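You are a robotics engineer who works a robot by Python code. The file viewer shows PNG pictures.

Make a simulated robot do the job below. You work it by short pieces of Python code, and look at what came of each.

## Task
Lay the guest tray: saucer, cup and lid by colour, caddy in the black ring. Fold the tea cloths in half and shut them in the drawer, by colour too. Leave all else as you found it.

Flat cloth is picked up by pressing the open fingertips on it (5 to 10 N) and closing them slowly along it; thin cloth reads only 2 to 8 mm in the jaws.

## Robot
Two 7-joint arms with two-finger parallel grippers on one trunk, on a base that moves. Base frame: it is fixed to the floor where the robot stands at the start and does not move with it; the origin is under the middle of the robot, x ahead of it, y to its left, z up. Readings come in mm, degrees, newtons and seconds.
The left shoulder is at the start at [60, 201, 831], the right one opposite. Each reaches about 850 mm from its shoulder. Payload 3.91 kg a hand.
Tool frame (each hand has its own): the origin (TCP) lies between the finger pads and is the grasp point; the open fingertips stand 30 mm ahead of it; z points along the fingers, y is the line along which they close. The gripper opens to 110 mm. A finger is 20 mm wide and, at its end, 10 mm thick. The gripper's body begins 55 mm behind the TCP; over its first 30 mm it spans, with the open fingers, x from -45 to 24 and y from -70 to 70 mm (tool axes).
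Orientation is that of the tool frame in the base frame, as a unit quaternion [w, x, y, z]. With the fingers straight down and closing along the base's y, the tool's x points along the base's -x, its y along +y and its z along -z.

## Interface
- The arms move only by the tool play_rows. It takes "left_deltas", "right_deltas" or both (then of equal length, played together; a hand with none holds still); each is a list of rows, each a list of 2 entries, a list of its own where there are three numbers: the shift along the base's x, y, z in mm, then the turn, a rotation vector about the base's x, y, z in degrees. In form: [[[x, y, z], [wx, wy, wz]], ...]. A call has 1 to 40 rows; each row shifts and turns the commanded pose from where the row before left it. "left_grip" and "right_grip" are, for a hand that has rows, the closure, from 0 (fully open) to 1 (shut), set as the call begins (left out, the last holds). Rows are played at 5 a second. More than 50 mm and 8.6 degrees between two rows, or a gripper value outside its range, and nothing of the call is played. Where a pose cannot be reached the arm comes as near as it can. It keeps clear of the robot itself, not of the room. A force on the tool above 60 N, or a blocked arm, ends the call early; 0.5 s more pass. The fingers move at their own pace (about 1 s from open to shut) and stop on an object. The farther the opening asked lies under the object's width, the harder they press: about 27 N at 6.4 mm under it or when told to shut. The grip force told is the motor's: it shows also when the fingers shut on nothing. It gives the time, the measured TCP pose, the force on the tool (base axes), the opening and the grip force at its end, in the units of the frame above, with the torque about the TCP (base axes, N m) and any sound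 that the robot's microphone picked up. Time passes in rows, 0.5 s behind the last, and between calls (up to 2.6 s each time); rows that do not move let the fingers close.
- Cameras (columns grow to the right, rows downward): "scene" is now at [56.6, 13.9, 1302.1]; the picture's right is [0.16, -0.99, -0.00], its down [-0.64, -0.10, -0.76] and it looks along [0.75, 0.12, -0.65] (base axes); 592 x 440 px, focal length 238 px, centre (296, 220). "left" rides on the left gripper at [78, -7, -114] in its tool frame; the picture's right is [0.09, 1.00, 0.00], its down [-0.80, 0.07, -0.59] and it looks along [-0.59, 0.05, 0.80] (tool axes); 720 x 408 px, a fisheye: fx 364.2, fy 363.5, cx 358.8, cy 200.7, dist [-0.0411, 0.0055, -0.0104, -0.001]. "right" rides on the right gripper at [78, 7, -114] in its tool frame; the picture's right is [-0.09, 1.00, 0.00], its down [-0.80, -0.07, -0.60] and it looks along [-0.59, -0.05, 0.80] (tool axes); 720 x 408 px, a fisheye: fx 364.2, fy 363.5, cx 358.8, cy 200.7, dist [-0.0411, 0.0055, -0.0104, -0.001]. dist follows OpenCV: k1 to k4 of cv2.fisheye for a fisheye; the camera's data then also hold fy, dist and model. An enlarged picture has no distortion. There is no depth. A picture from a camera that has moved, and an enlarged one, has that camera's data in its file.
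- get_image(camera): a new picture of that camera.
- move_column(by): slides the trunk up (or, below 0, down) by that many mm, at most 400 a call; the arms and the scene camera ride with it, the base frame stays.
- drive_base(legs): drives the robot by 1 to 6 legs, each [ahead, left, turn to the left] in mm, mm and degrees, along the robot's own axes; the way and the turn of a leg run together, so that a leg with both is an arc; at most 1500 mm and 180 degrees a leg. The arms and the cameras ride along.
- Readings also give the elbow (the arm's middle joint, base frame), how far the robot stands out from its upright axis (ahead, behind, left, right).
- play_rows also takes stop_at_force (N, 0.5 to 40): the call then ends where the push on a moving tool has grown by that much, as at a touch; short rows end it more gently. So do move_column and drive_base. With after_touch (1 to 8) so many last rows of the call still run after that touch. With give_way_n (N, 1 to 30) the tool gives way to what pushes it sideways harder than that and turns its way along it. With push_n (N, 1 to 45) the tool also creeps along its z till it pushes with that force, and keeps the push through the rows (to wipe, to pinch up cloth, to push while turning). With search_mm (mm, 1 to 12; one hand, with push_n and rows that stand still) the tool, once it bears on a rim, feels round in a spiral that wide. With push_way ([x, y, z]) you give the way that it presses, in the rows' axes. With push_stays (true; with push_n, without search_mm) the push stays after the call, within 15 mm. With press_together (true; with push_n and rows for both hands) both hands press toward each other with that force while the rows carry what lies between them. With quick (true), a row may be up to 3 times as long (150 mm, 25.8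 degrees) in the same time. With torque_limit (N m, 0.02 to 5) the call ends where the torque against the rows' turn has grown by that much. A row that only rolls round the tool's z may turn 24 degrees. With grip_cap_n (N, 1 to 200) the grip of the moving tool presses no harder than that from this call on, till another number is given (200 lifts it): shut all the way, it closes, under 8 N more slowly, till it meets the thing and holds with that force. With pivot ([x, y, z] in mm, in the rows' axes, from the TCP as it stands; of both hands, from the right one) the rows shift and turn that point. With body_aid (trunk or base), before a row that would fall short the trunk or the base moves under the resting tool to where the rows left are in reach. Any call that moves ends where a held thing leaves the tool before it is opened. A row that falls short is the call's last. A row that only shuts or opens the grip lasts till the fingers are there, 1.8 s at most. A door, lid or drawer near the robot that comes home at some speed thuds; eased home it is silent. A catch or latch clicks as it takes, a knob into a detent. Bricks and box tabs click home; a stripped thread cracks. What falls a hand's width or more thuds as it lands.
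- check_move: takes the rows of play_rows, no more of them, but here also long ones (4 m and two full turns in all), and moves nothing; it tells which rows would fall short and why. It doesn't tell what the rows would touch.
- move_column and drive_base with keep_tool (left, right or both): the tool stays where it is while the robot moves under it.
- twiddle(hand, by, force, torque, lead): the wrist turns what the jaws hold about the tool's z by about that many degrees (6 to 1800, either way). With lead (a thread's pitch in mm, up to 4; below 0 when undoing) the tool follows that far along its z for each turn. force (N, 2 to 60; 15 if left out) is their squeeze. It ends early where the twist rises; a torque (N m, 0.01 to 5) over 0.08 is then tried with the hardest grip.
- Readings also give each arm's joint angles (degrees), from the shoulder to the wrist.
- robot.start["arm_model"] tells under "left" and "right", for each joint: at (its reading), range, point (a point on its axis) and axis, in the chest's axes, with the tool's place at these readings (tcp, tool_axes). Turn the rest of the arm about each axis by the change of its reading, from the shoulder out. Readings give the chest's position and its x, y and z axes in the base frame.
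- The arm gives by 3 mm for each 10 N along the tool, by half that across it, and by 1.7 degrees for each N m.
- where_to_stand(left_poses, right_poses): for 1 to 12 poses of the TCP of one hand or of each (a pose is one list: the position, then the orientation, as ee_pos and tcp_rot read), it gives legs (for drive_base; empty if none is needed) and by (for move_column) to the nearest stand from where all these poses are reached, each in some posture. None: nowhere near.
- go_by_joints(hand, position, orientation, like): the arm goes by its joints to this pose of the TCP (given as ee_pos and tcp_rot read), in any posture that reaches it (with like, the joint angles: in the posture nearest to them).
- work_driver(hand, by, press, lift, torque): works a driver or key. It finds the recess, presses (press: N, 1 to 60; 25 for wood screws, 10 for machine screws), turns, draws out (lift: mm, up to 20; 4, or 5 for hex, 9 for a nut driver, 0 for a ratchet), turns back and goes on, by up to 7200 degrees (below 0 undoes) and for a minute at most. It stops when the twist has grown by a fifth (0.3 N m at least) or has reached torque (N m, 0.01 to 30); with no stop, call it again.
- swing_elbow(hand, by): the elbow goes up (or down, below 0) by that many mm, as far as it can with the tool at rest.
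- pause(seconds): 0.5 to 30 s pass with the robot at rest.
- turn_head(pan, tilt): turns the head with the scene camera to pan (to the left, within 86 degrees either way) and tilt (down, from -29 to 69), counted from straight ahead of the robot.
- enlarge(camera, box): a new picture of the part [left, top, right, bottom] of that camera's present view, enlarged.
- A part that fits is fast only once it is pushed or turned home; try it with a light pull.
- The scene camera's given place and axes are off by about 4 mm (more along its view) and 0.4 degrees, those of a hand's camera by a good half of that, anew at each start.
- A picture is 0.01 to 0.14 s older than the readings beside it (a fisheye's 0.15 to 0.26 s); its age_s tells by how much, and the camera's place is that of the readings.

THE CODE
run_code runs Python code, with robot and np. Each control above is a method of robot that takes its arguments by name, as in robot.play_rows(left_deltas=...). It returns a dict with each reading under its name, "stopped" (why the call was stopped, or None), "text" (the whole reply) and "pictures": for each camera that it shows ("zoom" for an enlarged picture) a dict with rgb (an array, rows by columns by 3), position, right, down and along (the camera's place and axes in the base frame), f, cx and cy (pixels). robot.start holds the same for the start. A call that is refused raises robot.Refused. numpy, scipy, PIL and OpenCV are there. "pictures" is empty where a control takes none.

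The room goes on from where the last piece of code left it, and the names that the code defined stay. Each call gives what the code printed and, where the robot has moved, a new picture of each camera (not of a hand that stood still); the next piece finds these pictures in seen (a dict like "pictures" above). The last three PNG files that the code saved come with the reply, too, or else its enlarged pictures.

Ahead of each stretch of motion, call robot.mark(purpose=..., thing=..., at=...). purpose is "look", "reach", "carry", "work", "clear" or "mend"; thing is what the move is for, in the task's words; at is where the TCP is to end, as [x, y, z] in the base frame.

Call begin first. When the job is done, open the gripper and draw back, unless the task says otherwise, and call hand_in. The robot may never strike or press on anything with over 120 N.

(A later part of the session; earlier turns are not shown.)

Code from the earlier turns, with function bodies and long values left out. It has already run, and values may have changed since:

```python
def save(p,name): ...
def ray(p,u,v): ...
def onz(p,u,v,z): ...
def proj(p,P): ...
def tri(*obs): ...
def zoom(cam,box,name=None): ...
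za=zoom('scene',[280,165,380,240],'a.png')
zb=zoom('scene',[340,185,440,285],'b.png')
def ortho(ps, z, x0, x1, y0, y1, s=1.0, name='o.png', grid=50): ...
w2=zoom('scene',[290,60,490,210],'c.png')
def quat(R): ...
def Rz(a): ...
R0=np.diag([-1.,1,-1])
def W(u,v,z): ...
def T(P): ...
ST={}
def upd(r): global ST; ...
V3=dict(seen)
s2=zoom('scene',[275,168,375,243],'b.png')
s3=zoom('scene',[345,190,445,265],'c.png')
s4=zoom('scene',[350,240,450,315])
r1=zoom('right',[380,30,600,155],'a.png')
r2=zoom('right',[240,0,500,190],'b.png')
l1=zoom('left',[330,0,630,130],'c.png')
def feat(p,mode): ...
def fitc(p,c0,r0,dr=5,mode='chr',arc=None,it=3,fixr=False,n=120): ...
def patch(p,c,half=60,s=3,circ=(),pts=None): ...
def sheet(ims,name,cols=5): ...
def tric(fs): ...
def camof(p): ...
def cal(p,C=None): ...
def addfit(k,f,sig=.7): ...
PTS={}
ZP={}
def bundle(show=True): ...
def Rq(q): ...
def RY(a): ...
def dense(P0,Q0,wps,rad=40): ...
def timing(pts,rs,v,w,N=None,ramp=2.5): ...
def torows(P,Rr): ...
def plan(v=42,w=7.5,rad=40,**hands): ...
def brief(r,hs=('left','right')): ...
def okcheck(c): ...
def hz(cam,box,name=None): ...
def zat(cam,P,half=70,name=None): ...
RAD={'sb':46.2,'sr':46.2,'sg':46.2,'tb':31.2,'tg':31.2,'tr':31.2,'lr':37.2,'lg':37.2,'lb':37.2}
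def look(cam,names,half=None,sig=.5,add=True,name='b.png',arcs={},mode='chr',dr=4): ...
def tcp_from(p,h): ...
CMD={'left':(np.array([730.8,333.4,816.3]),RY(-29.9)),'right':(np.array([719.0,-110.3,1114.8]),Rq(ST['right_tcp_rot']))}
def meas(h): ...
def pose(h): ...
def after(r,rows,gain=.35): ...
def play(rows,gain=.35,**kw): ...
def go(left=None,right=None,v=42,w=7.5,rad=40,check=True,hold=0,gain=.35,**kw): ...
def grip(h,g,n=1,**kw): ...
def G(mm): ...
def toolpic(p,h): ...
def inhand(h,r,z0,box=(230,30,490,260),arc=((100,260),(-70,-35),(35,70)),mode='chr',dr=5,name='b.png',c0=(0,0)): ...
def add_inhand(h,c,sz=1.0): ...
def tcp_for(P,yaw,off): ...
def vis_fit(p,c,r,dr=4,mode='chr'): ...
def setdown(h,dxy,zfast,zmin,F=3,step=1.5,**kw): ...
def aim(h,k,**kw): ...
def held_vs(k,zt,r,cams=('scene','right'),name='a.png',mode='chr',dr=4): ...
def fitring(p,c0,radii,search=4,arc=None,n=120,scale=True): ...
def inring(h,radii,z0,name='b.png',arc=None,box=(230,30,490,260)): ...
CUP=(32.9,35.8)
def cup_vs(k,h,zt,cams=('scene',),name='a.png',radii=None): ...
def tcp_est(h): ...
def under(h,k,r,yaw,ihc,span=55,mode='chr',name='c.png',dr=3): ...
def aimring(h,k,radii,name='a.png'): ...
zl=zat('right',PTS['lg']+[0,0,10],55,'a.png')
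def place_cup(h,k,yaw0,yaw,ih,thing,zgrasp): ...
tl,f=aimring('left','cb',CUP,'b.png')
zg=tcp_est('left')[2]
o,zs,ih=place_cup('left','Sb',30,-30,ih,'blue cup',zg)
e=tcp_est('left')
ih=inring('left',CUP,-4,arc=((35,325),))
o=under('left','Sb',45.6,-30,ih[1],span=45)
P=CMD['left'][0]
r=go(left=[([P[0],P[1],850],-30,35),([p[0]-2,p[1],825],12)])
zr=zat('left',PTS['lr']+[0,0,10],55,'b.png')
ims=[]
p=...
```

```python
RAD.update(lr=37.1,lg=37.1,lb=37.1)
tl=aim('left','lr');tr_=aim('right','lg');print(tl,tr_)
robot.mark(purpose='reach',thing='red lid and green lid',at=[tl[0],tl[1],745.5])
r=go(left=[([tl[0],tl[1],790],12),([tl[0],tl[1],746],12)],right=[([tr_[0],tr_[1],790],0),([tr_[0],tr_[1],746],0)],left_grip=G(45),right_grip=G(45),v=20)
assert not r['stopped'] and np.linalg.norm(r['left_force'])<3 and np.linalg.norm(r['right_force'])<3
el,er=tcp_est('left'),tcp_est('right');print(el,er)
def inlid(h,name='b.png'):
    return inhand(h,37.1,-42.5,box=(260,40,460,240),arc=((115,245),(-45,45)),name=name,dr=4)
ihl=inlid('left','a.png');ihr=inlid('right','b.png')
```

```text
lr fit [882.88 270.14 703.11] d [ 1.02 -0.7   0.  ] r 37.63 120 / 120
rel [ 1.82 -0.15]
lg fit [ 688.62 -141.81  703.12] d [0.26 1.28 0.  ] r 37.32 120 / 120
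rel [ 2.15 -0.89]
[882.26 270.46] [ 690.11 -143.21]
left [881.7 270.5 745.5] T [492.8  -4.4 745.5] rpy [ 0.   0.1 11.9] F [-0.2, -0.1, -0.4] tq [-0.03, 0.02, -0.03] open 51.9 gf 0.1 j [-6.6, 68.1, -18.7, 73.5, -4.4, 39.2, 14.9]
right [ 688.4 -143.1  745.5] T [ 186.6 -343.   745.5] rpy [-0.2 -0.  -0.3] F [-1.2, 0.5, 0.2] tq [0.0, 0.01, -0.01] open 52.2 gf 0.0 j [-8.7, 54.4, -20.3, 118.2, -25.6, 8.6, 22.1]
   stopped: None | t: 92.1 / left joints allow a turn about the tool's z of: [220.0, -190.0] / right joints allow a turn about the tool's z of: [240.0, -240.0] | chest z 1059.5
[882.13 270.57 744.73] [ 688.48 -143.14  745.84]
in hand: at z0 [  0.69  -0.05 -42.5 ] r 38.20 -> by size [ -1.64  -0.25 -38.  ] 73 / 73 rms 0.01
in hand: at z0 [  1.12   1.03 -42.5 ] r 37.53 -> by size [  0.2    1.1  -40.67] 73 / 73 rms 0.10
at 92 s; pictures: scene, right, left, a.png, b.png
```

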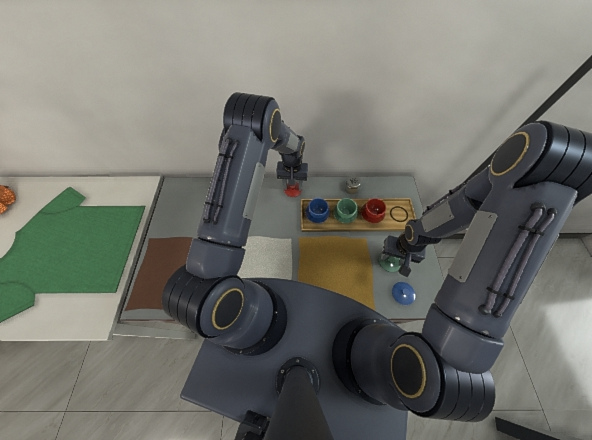

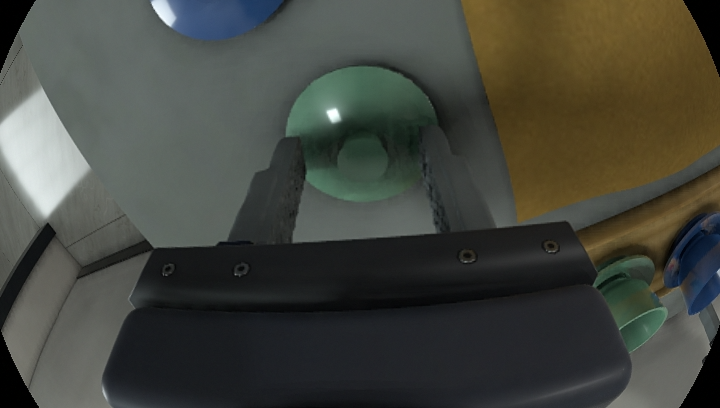

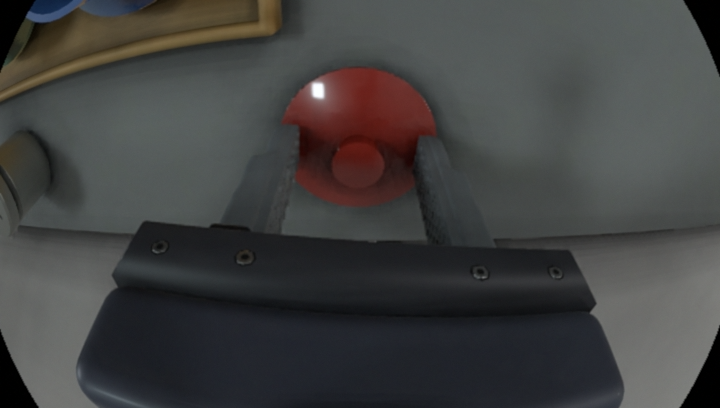

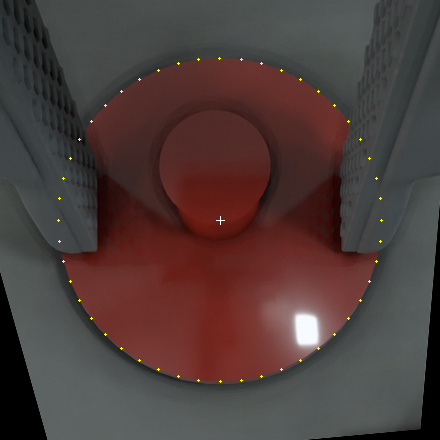

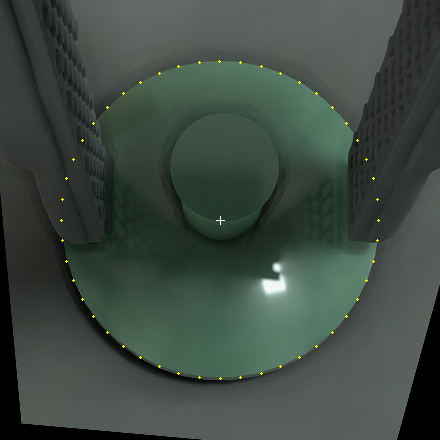

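```python
grip(['left','right'],1,grip_cap_n=12)
LR=37.4
def inlid(h,name='b.png',z0=-41):
    return inhand(h,LR,z0,box=(260,40,460,240),arc=((115,245),(-15,15)),name=name,dr=4)
ihl=inlid('left','a.png',-39.5);ihr=inlid('right','b.png',-42)
for k,s in(('Cr','Sr'),('Cg','Sg'),('Cb','Sb')):
    c=np.r_[PTS[s][:2],767];f=fitring(cal(zat('scene',c,60)),c,CUP,scale=False);PTS[k]=f['c'];print(k,f['c'],f['score'])
```

```text
left [882.3 270.1 745.8] T [493.3  -5.  745.8] rpy [-0.  -0.1 11.9] F [2.3, 0.6, 4.0] tq [-0.03, -0.01, 0.05] open 20.3 gf 9.7 j [-6.7, 67.8, -18.7, 73.7, -4.5, 39.3, 14.9]
right [ 687.7 -143.7  745.9] T [ 185.7 -343.4  745.9] rpy [ 0.3  0.  -0.2] F [0.3, 0.5, 2.5] tq [0.0, -0.03, 0.0] open 20.1 gf 9.7 j [-8.1, 54.0, -19.7, 118.1, -25.6, 8.9, 21.6]
   stopped: None | t: 94.2 / left joints allow a turn about the tool's z of: [220.0, -190.0] / right joints allow a turn about the tool's z of: [240.0, -240.0] | chest z 1059.4
in hand: at z0 [ -2.83  -0.47 -39.5 ] r 36.82 -> by size [ -1.6   -0.36 -41.93] 53 / 53 rms 0.00
in hand: at z0 [  0.31   0.15 -42.  ] r 37.22 -> by size [  0.68   0.11 -42.74] 53 / 53 rms 0.10
Cr [852.37 -54.56 767.  ] 0.7425595904974285
Cg [822.23  45.7  767.  ] 0.7420618630935445
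Cb [793.46 144.91 767.  ] 0.7220172708267345
at 94 s; pictures: scene, right, left, a.png, b.png
```

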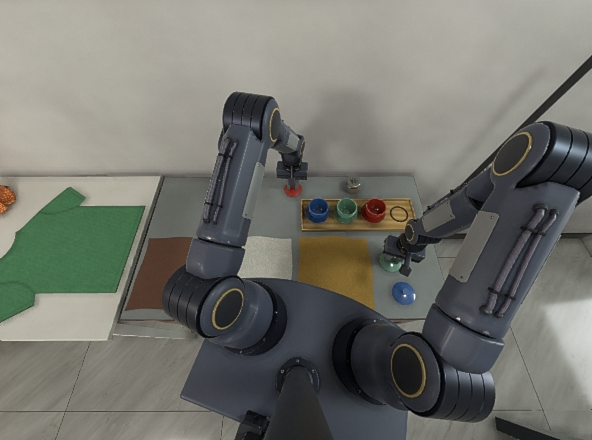

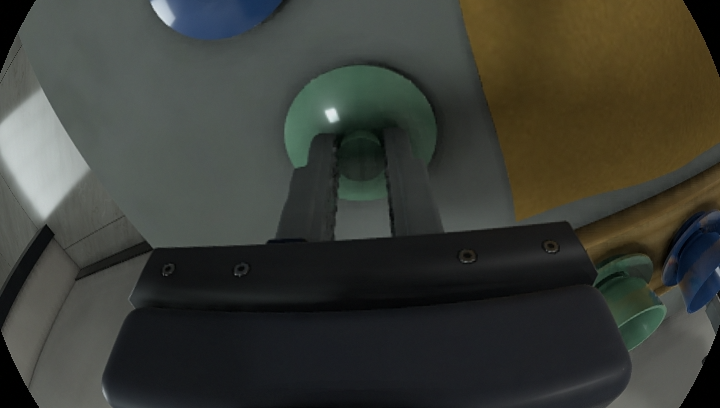

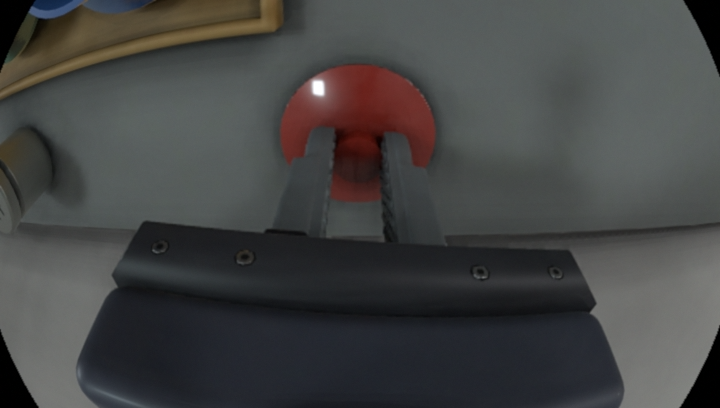

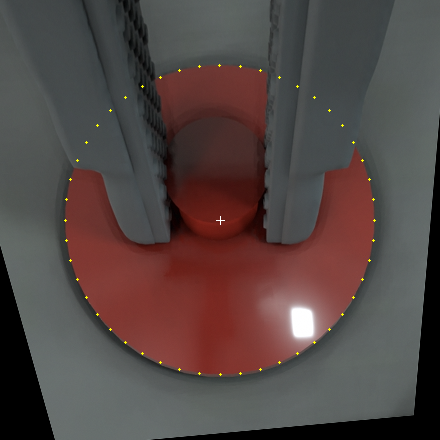

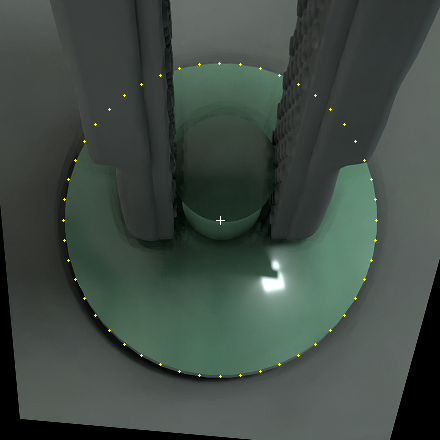

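```python
def lid_over(h,k,yaw0,yaw,ih,thing,zc=850):
    t=tcp_for(PTS[k],yaw,ih[1][:2]*[1,0]);P=CMD[h][0];zs=767-ih[1][2]
    robot.mark(purpose='carry',thing=thing,at=[t[0],t[1],zs])
    go(**{h:[([P[0],P[1],zc],yaw0,35),([t[0],t[1],zc],yaw,25),([t[0],t[1],zs+15],yaw)]},v=32,hold=1)
    ih=inlid(h,'b.png',ih[1][2]);e=tcp_est(h);print('tcp',e,'off',e[:2]-t)
    p=cal(hz(h,(250,10,470,200),'c.png'))
    P,Q=tcp_from(p,h);obj=P+Q@R0@ih[1]
    f=fitring(p,PTS[k],CUP,arc=((180+yaw-45,180+yaw+45),),scale=False,search=3.2);print('cup by hand cam',f['c'],f['score'],'lid',obj,'off',obj[:2]-f['c'][:2])
    fs=held_vs(k,e[2]+ih[1][2],LR,cams=('scene',),name='a.png')
    sheet([patch(p,f['c'],55,4,f['radii']),patch(fs[0]['p'],fs[0]['c'],55,4,[LR])],'a.png')
    return zs,ih
zs,ihl=lid_over('left','Cr',12,-15,ihl,'red lid')
```

```text
left [855.3 -55.1 820.5] T [ 372.  -307.9  820.5] rpy [  0.   -0.1 -14.9] F [0.4, -0.1, -0.4] tq [0.04, 0.01, 0.0] open 20.1 gf 10.9 j [-35.9, 79.4, -10.5, 52.7, -7.3, 59.2, 22.6]
   stopped: None | t: 98.1 / left joints allow a turn about the tool's z of: [210.0, -170.0] | chest z 1059.5
in hand: at z0 [ -1.9   -0.31 -41.93] r 37.63 -> by size [ -2.38  -0.35 -40.97] 50 / 53 rms 0.09
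tcp [855.3  -55.36 820.39] off [ 1.39 -0.39]
cup by hand cam [851.92 -53.27 767.  ] 0.7353901321704475 lid [852.87 -55.5  779.3 ] off [ 0.95 -2.22]
scene [852.86 -55.54 779.41] 77 off [ 0.49 -0.99]
at 98 s; pictures: scene, left, b.png, c.png, a.png
```

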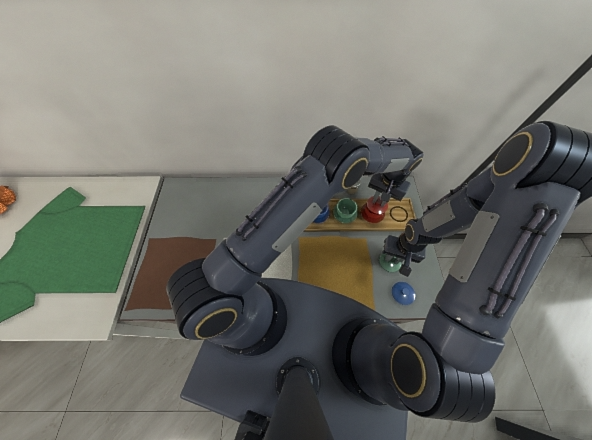

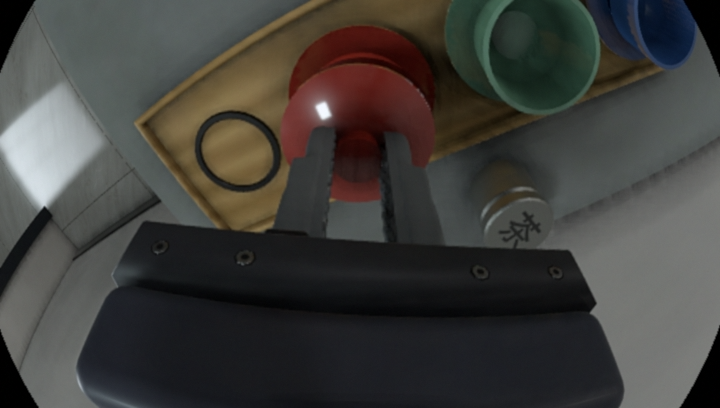

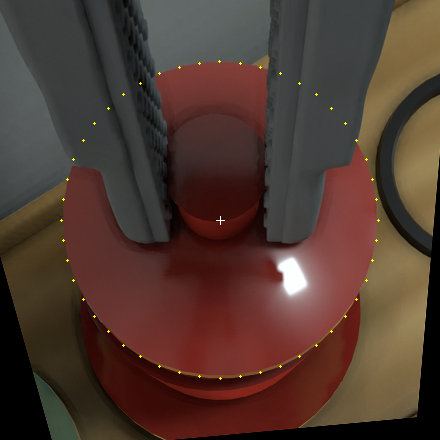

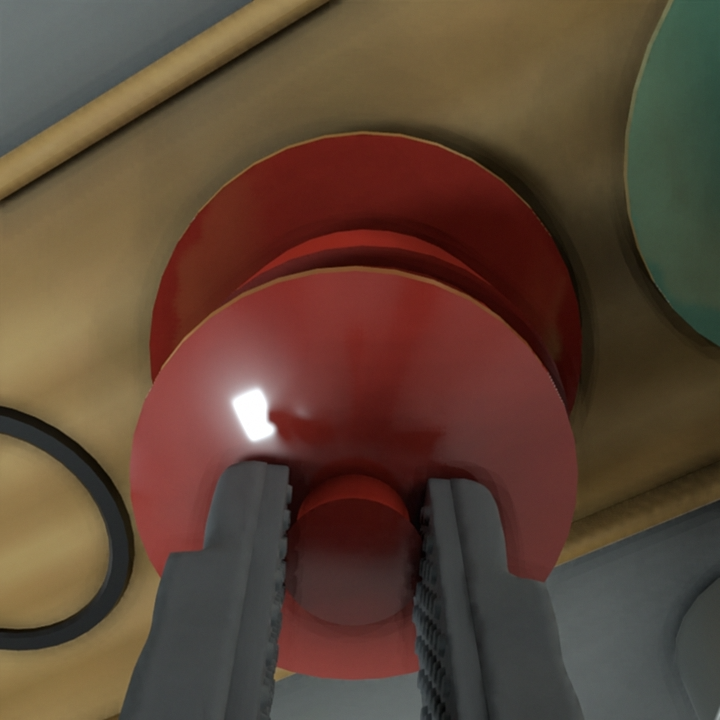

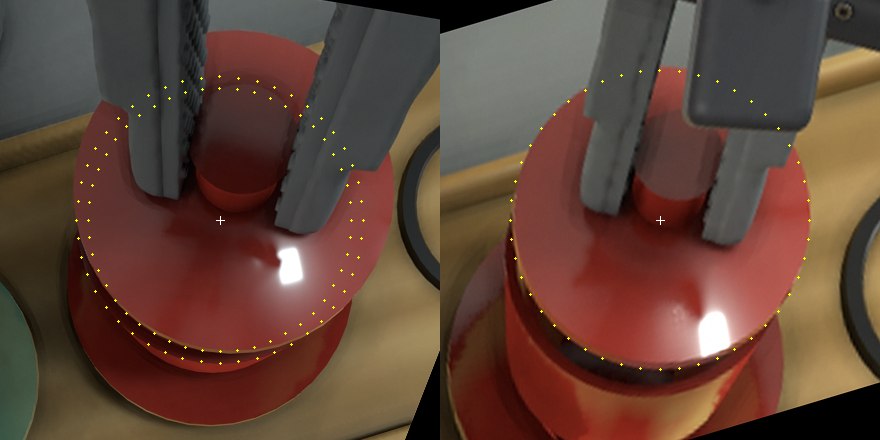

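```python
r=setdown('left',[-.4,1.0],814,800,F=3,step=1.2);e=tcp_est('left');print(e,zs)
ih=inlid('left','b.png',-41);print('lid z',e[2]+ih[1][2])
fs=held_vs('Cr',e[2]+ih[1][2],LR,cams=('scene',))
zz=zat('right',PTS['Cr'],60,'c.png') if False else None
```

```text
left [853.8 -54.4 809.4] T [ 370.7 -306.8  809.4] rpy [  0.   -0.1 -14.9] F [0.4, 0.3, -0.2] tq [-0.01, -0.02, -0.01] open 20.1 gf 10.7 j [-35.6, 80.3, -10.6, 53.1, -7.4, 57.8, 22.6]
   stopped: stopped in row 10 (left hand): the force on the tool changed by as much as was asked; the commanded pose now lies on the row's line, as far along as the tool got | t: 100.5 / left joints allow a turn about the tool's z of: [210.0, -170.0] / stopped in row 10 (left hand): the force on the tool changed by as much as was asked; the commanded pose now lies on the row's line, as far along as the tool got | chest z 1059.4
[853.76 -54.43 808.68] 808.9253492068539
in hand: at z0 [ -2.39  -0.46 -41.  ] r 37.37 -> by size [ -2.33  -0.45 -41.12] 53 / 53 rms 0.19
lid z 767.565581575835
scene [851.51 -53.88 767.57] 74 off [-0.86  0.68]
at 100 s; pictures: scene, left, b.png, a.png
```

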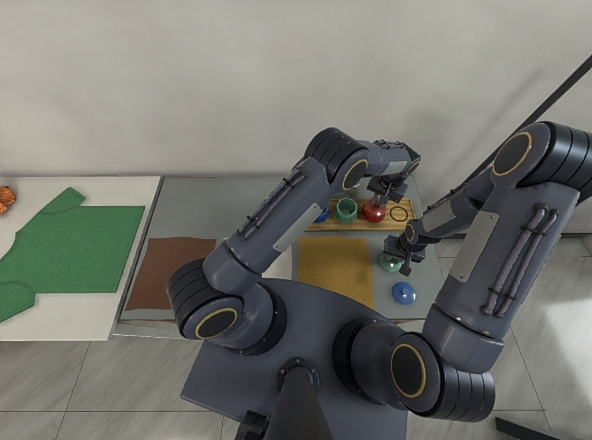

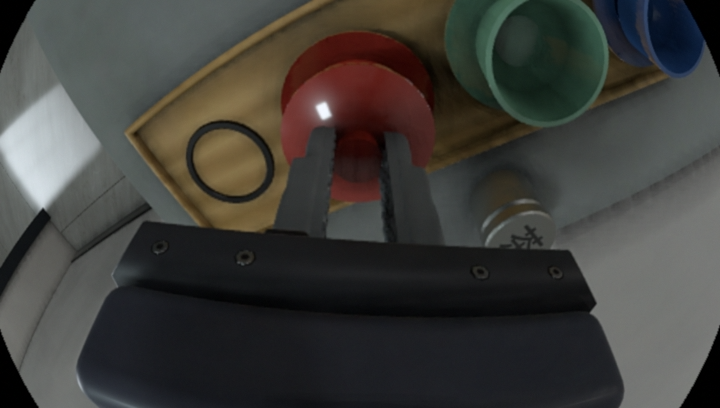

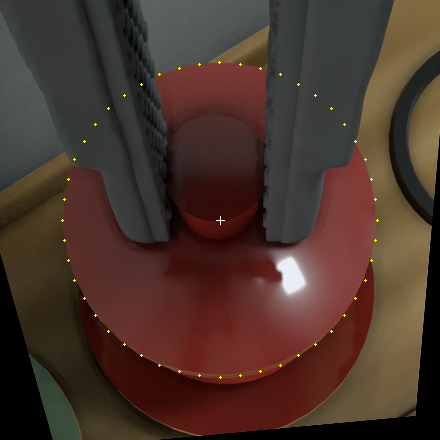

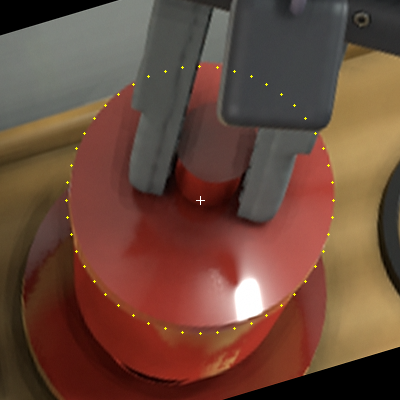

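```python
robot.mark(purpose='clear',thing='red lid',at=[710,400,900])
grip('left',G(42))
P=CMD['left'][0]
go(left=[([P[0],P[1],880],-15,40),([710,400,900],0)])
zs,ihr=lid_over('right','Cg',0,0,ihr,'green lid')
```

```text
left [854.  -53.9 810.3] T [ 371.1 -306.4  810.3] rpy [  0.1   0.  -14.9] F [0.0, -0.3, -0.3] tq [0.01, -0.02, 0.0] open 42.0 gf 0.1 j [-35.6, 80.4, -10.6, 52.9, -7.4, 58.0, 22.6]
   stopped: None | t: 101.2 / left joints allow a turn about the tool's z of: [210.0, -170.0] | chest z 1059.5
left [710.2 400.5 902.1] T [367.1 170.2 902.1] rpy [ 0.1  0.  -0.3] F [-0.2, 0.7, 0.3] tq [0.0, 0.0, 0.0] open 42.0 gf 0.0 j [-1.8, 24.8, -23.6, 112.3, -14.9, 38.8, -8.2]
   stopped: None | t: 105.0 / left joints allow a turn about the tool's z of: [190.0, -250.0] | chest z 1061.3
right [821.3  46.1 827.5] T [ 369.2 -201.2  827.5] rpy [ 0.3  0.  -0.2] F [0.1, -0.2, -0.1] tq [-0.01, 0.0, 0.03] open 20.1 gf 10.4 j [-25.5, 60.8, -9.6, 84.0, -14.8, 43.4, 31.7]
   stopped: None | t: 108.5 / right joints allow a turn about the tool's z of: [190.0, -230.0] | chest z 1061.4
in hand: at z0 [  0.89  -0.06 -42.74] r 37.30 -> by size [  1.1   -0.08 -43.16] 50 / 53 rms 0.10
tcp [821.62  45.56 827.42] off [ 0.07 -0.13]
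cup by hand cam [822.42  47.25 767.  ] 0.5645359557536511 lid [823.02  45.19 784.18] off [ 0.6  -2.07]
scene [819.5   46.13 784.26] 82 off [-2.73  0.43]
at 108 s; pictures: scene, right, left, b.png, c.png, a.png
```

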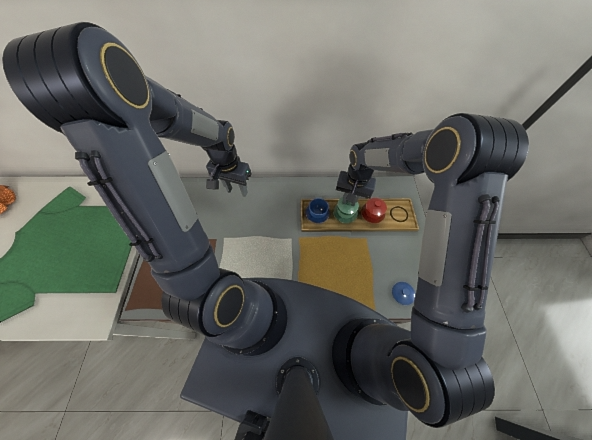

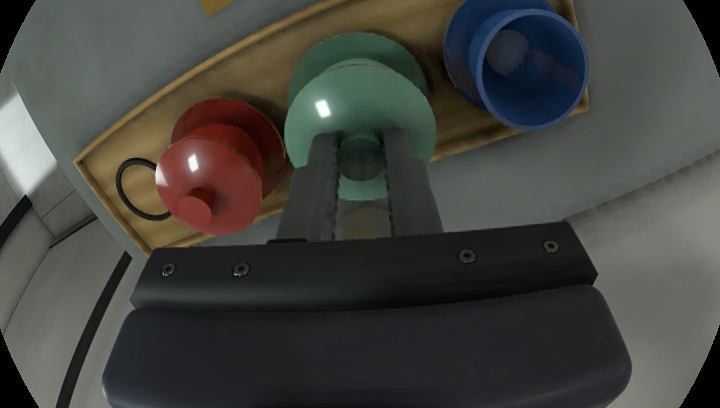

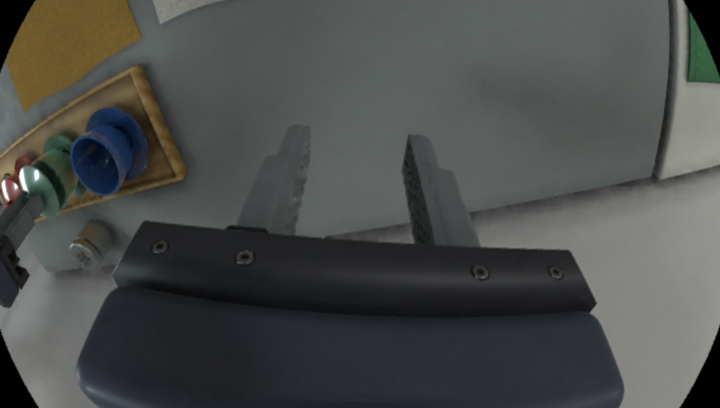

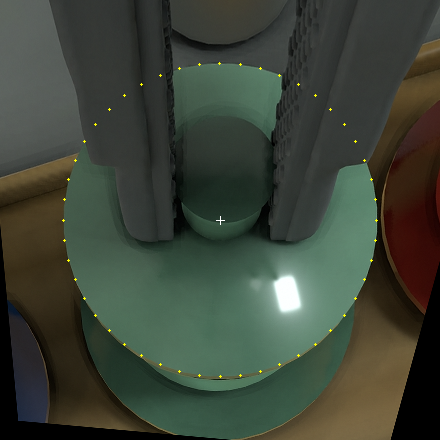

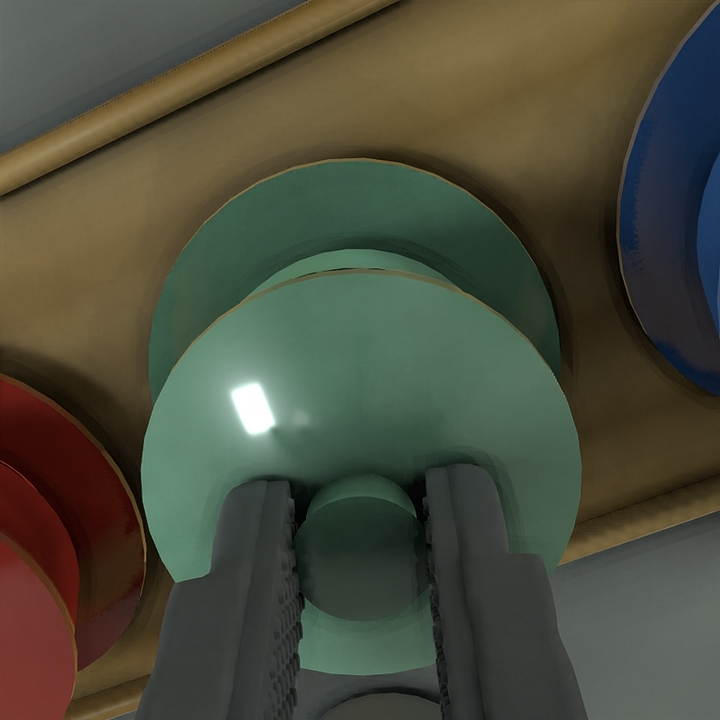

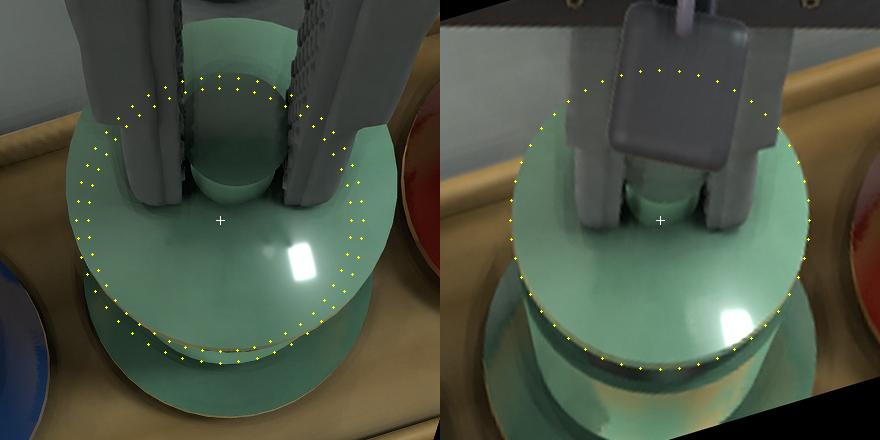

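```python
o=under('right','Sg',45.6,0,ihr[1],span=50)-(PTS['Cg'][:2]-PTS['Sg'][:2]);print('off vs cup',o)
f=fitring(cal(zat('right',PTS['Cb'],55)),PTS['Cb'],CUP);print('blue cup by right cam',f['c'],f['r'],PTS['Cb'])
f=fitring(cal(zat('scene',PTS['Cb'],55)),PTS['Cb'],CUP);print('blue cup by scene',f['c'],f['r'])
d=-(o*.6+np.array([-2.7,.4])*.4);print(d)
if np.linalg.norm(d)<3:
    r=setdown('right',d*.8,816,801,F=3,step=1.2);e=tcp_est('right');print(e,zs)
    ih=inlid('right','b.png',-43);print('lid z',e[2]+ih[1][2])
    fs=held_vs('Cg',767.6,LR,cams=('scene',))
```

```text
target by hand cam [826.32  43.71 722.87] 33 / 33 held [823.02  45.19 784.18] off [-3.3   1.47]
off vs cup [-2.42  0.6 ]
blue cup by right cam [796.41 142.78 767.  ] 35.60115988253618 [793.46 144.91 767.  ]
blue cup by scene [793.5  144.91 767.  ] 35.85593231371037
[ 2.53 -0.52]
right [821.9  44.9 809.9] T [ 369.4 -202.5  809.9] rpy [ 0.2  0.  -0.2] F [0.1, -0.6, 0.2] tq [0.0, -0.03, -0.01] open 20.3 gf 10.9 j [-24.8, 63.0, -9.8, 83.5, -14.9, 41.7, 31.7]
   stopped: stopped in row 9 (right hand): the force on the tool changed by as much as was asked; the commanded pose now lies on the row's line, as far along as the tool got | t: 110.8 / right joints allow a turn about the tool's z of: [190.0, -230.0] / stopped in row 9 (right hand): the force on the tool changed by as much as was asked; the commanded pose now lies on the row's line, as far along as the tool got | chest z 1061.3
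[822.59  45.1  810.43] 809.7410140277703
in hand: at z0 [  0.64  -0.02 -43.  ] r 37.26 -> by size [  0.94  -0.04 -43.6 ] 52 / 53 rms 0.25
lid z 766.8350329361228
scene [821.54  45.3  767.6 ] 79 off [-0.7  -0.39]
at 111 s; pictures: scene, right, c.png, b.png, a.png
```

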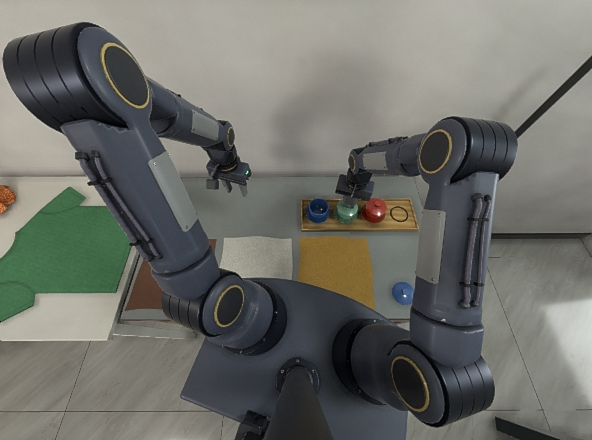

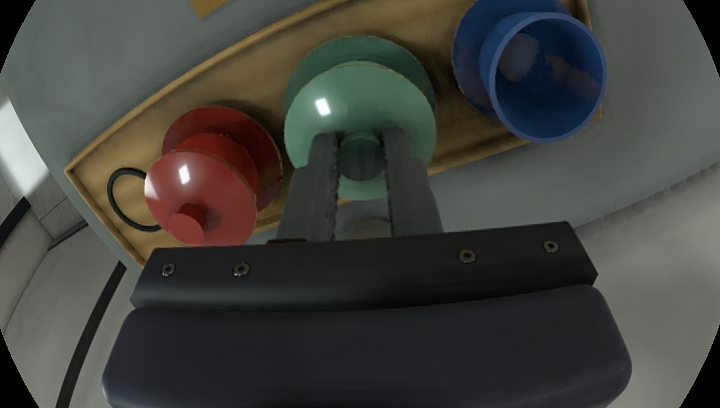

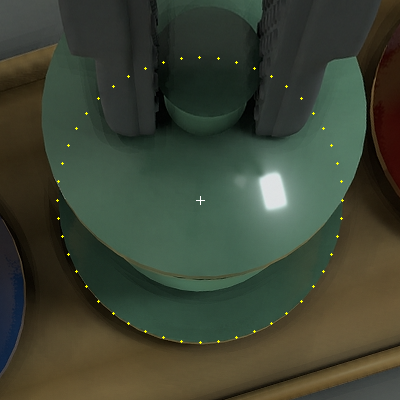

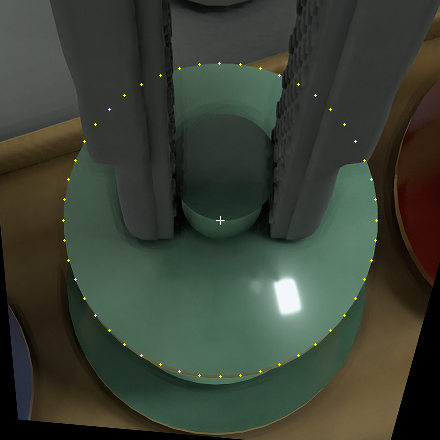

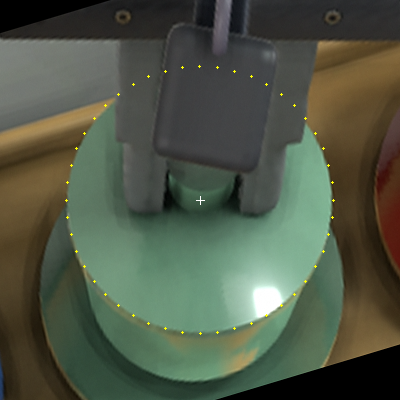

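```python
p=cal(s4);f=fitc(p,onz(cal(V3['scene']),403,293,703),37.3,dr=5);print(f['c'],f['r'],f['n']);PTS['lb']=f['c'];ZP['lb']=(703.1,.5);addfit('lb',f)
p=PTS['lb'];P=CMD['right'][0]
mv=dict(right=[([P[0],P[1],870],0,40),([p[0],p[1],815],10)])
c=go(right=mv['right']+[([p[0],p[1],746],10)],check='only')
if okcheck(c):
    robot.mark(purpose='clear',thing='green lid',at=[P[0],P[1],860])
    grip('right',G(44))
    robot.mark(purpose='reach',thing='blue lid',at=[p[0],p[1],746])
    go(**mv)
    tr_=aim('right','lb')
```

```text
[ 591.21 -198.11  703.  ] 37.44344677129918 114
every row is in reach
right [821.7  45.4 810.2] T [ 369.4 -202.   810.2] rpy [ 0.2  0.  -0.2] F [0.3, 0.4, -1.2] tq [-0.01, 0.0, -0.01] open 44.1 gf 0.1 j [-24.9, 63.0, -9.8, 83.4, -14.9, 41.8, 31.7]
   stopped: None | t: 111.6 / right joints allow a turn about the tool's z of: [190.0, -230.0] | chest z 1061.4
right [ 591.7 -197.7  817. ] T [  78.1 -366.8  817. ] rpy [ 0.5  0.1 10.1] F [0.5, -0.6, 0.3] tq [0.01, -0.02, 0.0] open 44.1 gf 0.0 j [-4.8, 33.4, -27.0, 137.8, -36.9, 7.2, 8.7]
   stopped: None | t: 114.5 / right joints allow a turn about the tool's z of: [270.0, -220.0] | chest z 1061.4
lb fit [ 593.17 -197.62  703.  ] d [1.96 0.49 0.  ] r 37.38 120 / 120
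rel [1.16 0.24]
at 114 s; pictures: scene, right, a.png
```

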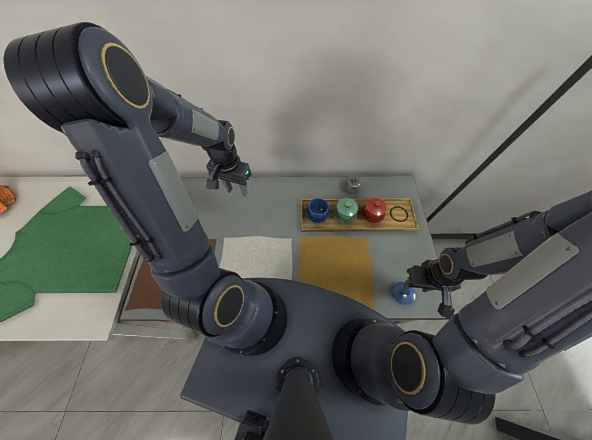

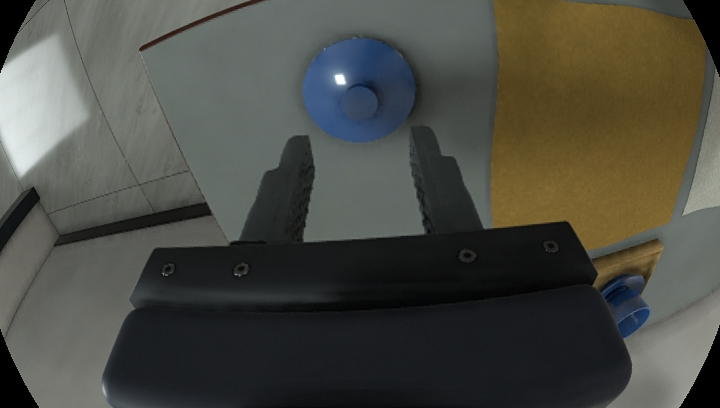

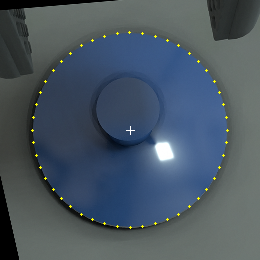

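```python
r=go(right=[([tr_[0],tr_[1],785],10),([tr_[0],tr_[1],746],10)],v=20,hold=1)
assert not r['stopped'] and np.linalg.norm(r['right_force'])<3
ih=inlid('right',None,-42);print(tcp_est('right'));assert np.abs(ih[1][:2]).max()<3.5 and -44.5<ih[1][2]<-39
grip('right',1,grip_cap_n=12);assert 18<ST['right_opening']<23
ihr=inlid('right','b.png',-42)
PTS['Cb_r']=PTS['Cb']+[2.0,-.6,0]
zs,ihr=lid_over('right','Cb_r',10,15,ihr,'blue lid',zc=855)
o=under('right','Sb',45.6,15,ihr[1],span=50,name=None)-(PTS['Cb'][:2]-PTS['Sb'][:2]);print('off vs cup',o)
```

```text
right [ 593.1 -198.2  744.8] T [  79.3 -367.7  744.8] rpy [-0.1 -0.1 10. ] F [-0.6, 1.3, -0.6] tq [0.01, -0.01, -0.01] open 44.1 gf 0.1 j [-4.8, 53.3, -31.8, 133.8, -34.8, -9.8, 10.2]
   stopped: None | t: 115.9 / right joints allow a turn about the tool's z of: [280.0, -240.0] | chest z 1061.4
in hand: at z0 [  0.41   1.86 -42.  ] r 36.95 -> by size [  1.36   1.8  -43.89] 53 / 53 rms 0.10
[ 593.24 -197.81  744.76]
right [ 592.5 -197.8  745.9] T [  78.8 -367.1  745.9] rpy [ 0.4  0.1 10.1] F [-0.6, 2.2, 4.8] tq [0.08, -0.05, -0.03] open 19.6 gf 10.1 j [-4.4, 52.8, -31.3, 133.7, -35.1, -9.0, 10.2]
   stopped: None | t: 117.9 / right joints allow a turn about the tool's z of: [280.0, -240.0] | chest z 1061.4
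in hand: at z0 [  0.29   0.16 -42.  ] r 37.19 -> by size [  0.74   0.12 -42.9 ] 53 / 53 rms 0.11
right [796.6 145.3 824. ] T [374.7 -99.1 824. ] rpy [ 0.3 -0.4 15.1] F [-0.1, -0.5, 0.0] tq [0.01, -0.03, 0.01] open 19.7 gf 10.2 j [-33.4, 67.1, -4.8, 78.0, -17.4, 46.4, 29.0]
   stopped: None | t: 122.3 / right joints allow a turn about the tool's z of: [190.0, -230.0] | chest z 1061.3
in hand: at z0 [  0.52  -0.01 -42.9 ] r 37.60 -> by size [  0.1    0.03 -42.07] 53 / 53 rms 0.11
tcp [796.42 145.32 823.85] off [1.67 1.2 ]
cup by hand cam [796.15 143.78 767.  ] 0.6812636593219835 lid [796.45 145.65 781.63] off [0.3  1.88]
scene [793.63 145.33 781.78] 87 off [-1.84  1.02]
target by hand cam [796.29 145.91 722.59] 33 / 33 held [796.45 145.65 781.63] off [ 0.16 -0.25]
off vs cup [0.57 1.12]
at 122 s; pictures: scene, right, b.png, c.png, a.png
```

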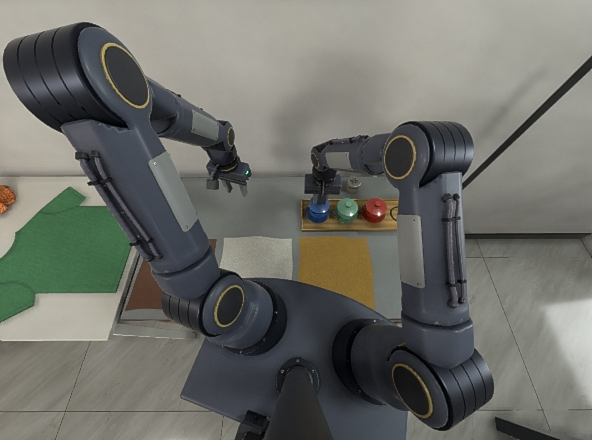

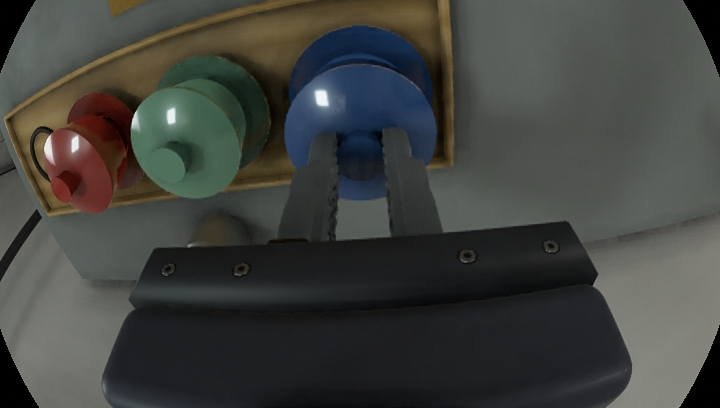

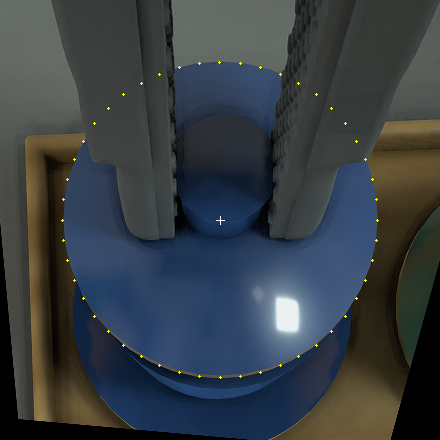

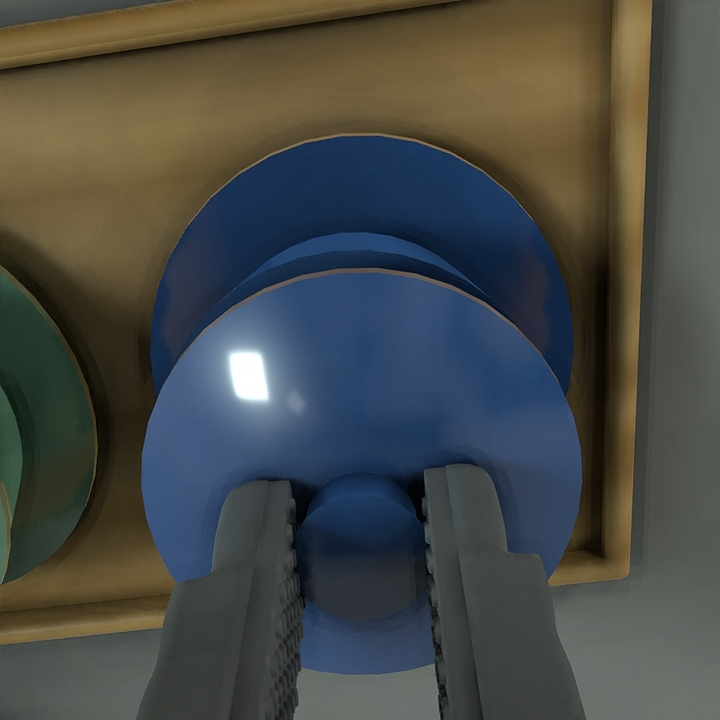

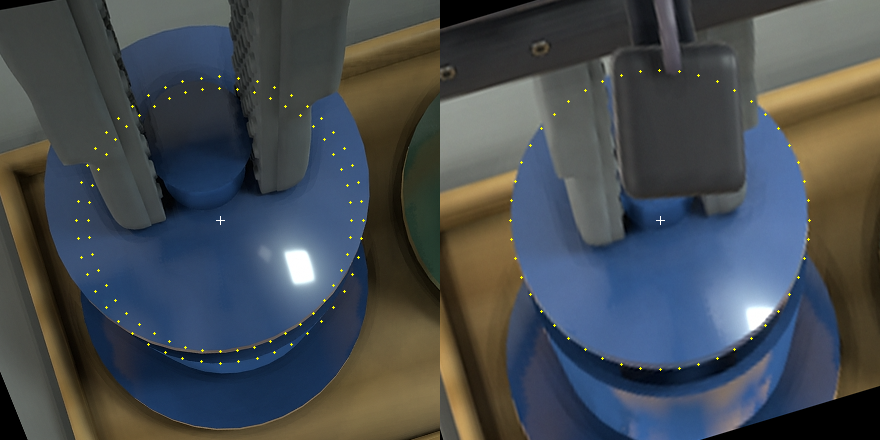

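```python
r=setdown('right',[-.2,-.7],815,801,F=3,step=1.2);e=tcp_est('right');print(e,zs)
ih=inlid('right',None,-43);print('lid z',e[2]+ih[1][2])
fs=held_vs('Cb',767.6,LR,cams=('scene',),name='b.png')
ims=[];fs=[]
sc=zat('scene',[945,40,740],60);lc=zat('left',[945,40,740],60,'c.png')
for p,u,v in((s2,464,76),(r2,590,594),(za,261,105),(w2,218,38)):
    p=cal(p);f=fitring(p,onz(p,u,v,760),(26,),search=3.2);fs.append(f);ims.append(patch(p,f['c'],50,3,f['radii']))
print(tric(fs));PTS['kd']=tric(fs)[0];print(T(PTS['kd']))
fs=[]
for p in(s3,r2,za):
    p=cal(p);f=fitring(p,onz(p,*proj(p,[879.5,-153,711])[0],711),(29,34.5),search=4);fs.append(f);ims.append(patch(p,f['c'],50,3,f['radii']))
print(tric(fs));PTS['tk']=tric(fs)[0];print(T(PTS['tk']))
sheet(ims,'a.png',4)
```

```text
right [795.  144.2 810. ] T [372.9 -99.7 810. ] rpy [ 0.2 -0.3 15.1] F [-0.5, -0.8, 0.0] tq [-0.01, 0.0, -0.02] open 19.7 gf 10.6 j [-33.1, 68.6, -5.1, 78.1, -17.5, 44.9, 29.1]
   stopped: stopped in row 9 (right hand): the force on the tool changed by as much as was asked; the commanded pose now lies on the row's line, as far along as the tool got | t: 124.7 / right joints allow a turn about the tool's z of: [190.0, -230.0] / stopped in row 9 (right hand): the force on the tool changed by as much as was asked; the commanded pose now lies on the row's line, as far along as the tool got | chest z 1061.3
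[795.17 144.39 809.08] 809.8985970213473
in hand: at z0 [  0.5   -0.05 -43.  ] r 37.62 -> by size [  0.03  -0.01 -42.06] 52 / 53 rms 0.18
lid z 767.023876358314
scene [791.97 143.89 767.6 ] 71 off [-1.5  -1.02]
(array([952.8 ,  43.25, 753.68]), [0.3, 0.5, 0.3, 0.9], [np.float64(27.7), np.float64(27.4), np.float64(27.9), np.float64(28.1)])
[ 494.05 -242.55  753.68]
(array([ 884.27, -153.05,  708.7 ]), [0.5, 0.4, 0.2], [np.float64(34.2), np.float64(34.0), np.float64(34.2)])
[ 370.89 -410.06  708.7 ]
at 125 s; pictures: scene, right, b.png, c.png, a.png
```

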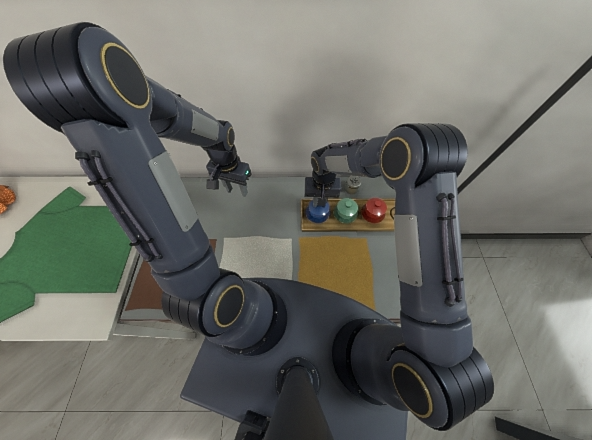

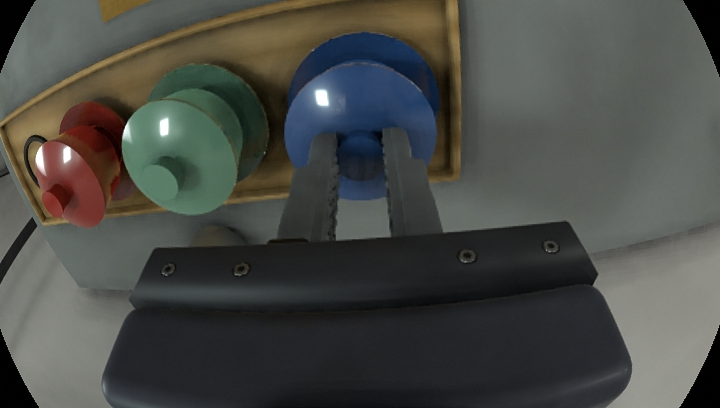

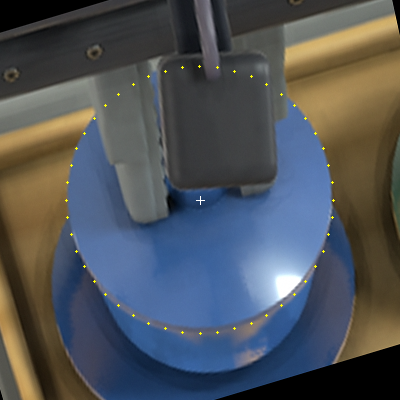

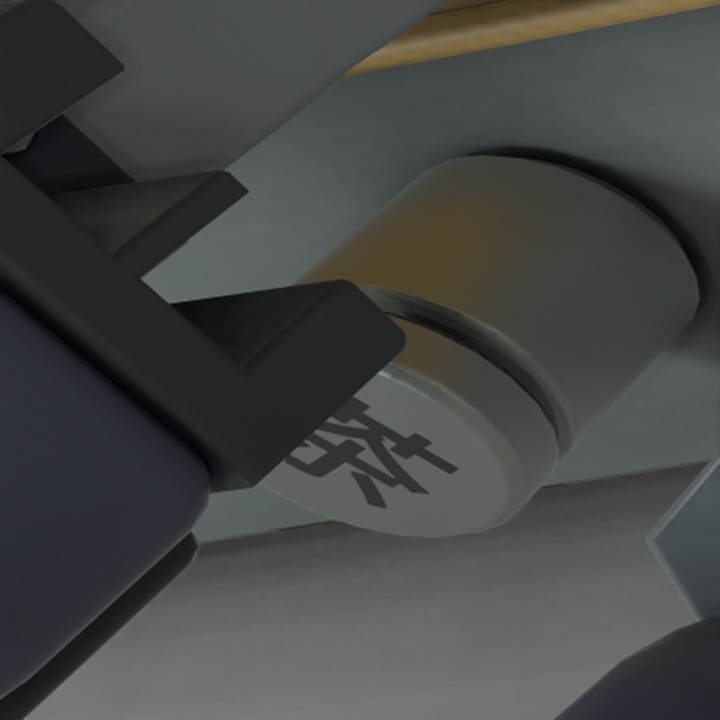

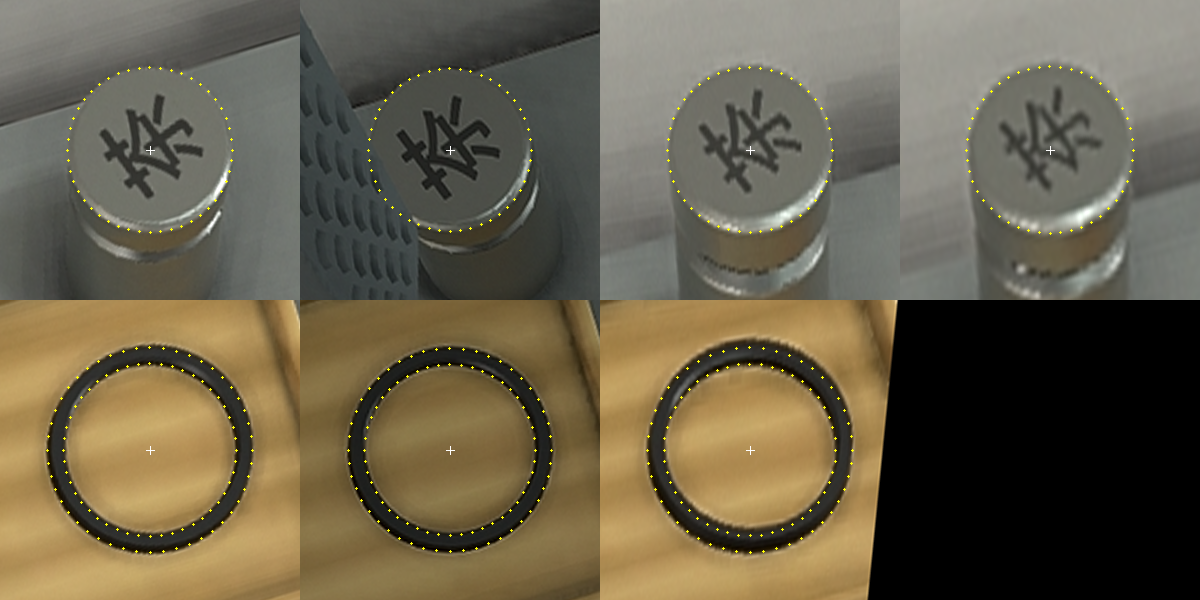

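```python
p=PTS['kd'];P=CMD['right'][0]
mv=dict(right=[([P[0],P[1],860],15,30),([p[0]-2,p[1],845],17)])
c=go(right=mv['right']+[([p[0],p[1],748],17)],check='only')
if okcheck(c):
    robot.mark(purpose='clear',thing='blue lid',at=[P[0],P[1],860])
    grip('right',G(44))
    robot.mark(purpose='reach',thing='caddy',at=[p[0],p[1],748])
    go(**mv,v=34,hold=1,right_grip=G(78))
    tr_,f=aimring('right','kd',(27.5,),'a.png');zat('right',PTS['kd']-[0,0,25],55,'b.png')
```

```text
every row is in reach
right [795.  144.6 809.5] T [373.  -99.3 809.5] rpy [-0.  -0.1 15.1] F [0.0, 1.3, -1.8] tq [0.0, 0.06, 0.01] open 43.7 gf 0.0 j [-33.1, 68.8, -5.1, 77.9, -17.5, 45.0, 29.1]
   stopped: None | t: 125.7 / right joints allow a turn about the tool's z of: [190.0, -230.0] | chest z 1061.3
right [950.9  41.6 844.2] T [ 491.7 -243.6  844.2] rpy [-0.1  0.2 16.7] F [0.0, 0.0, 0.7] tq [-0.03, 0.01, 0.03] open 77.8 gf 0.1 j [-16.7, 76.2, -3.6, 42.7, -17.1, 67.7, 6.2]
   stopped: None | t: 128.1 / right joints allow a turn about the tool's z of: [180.0, -190.0] | chest z 1061.3
kd [955.9   44.68 753.68] r 26.85 rel [4.32 1.23] score 0.51
at 128 s; pictures: scene, right, a.png, b.png
```

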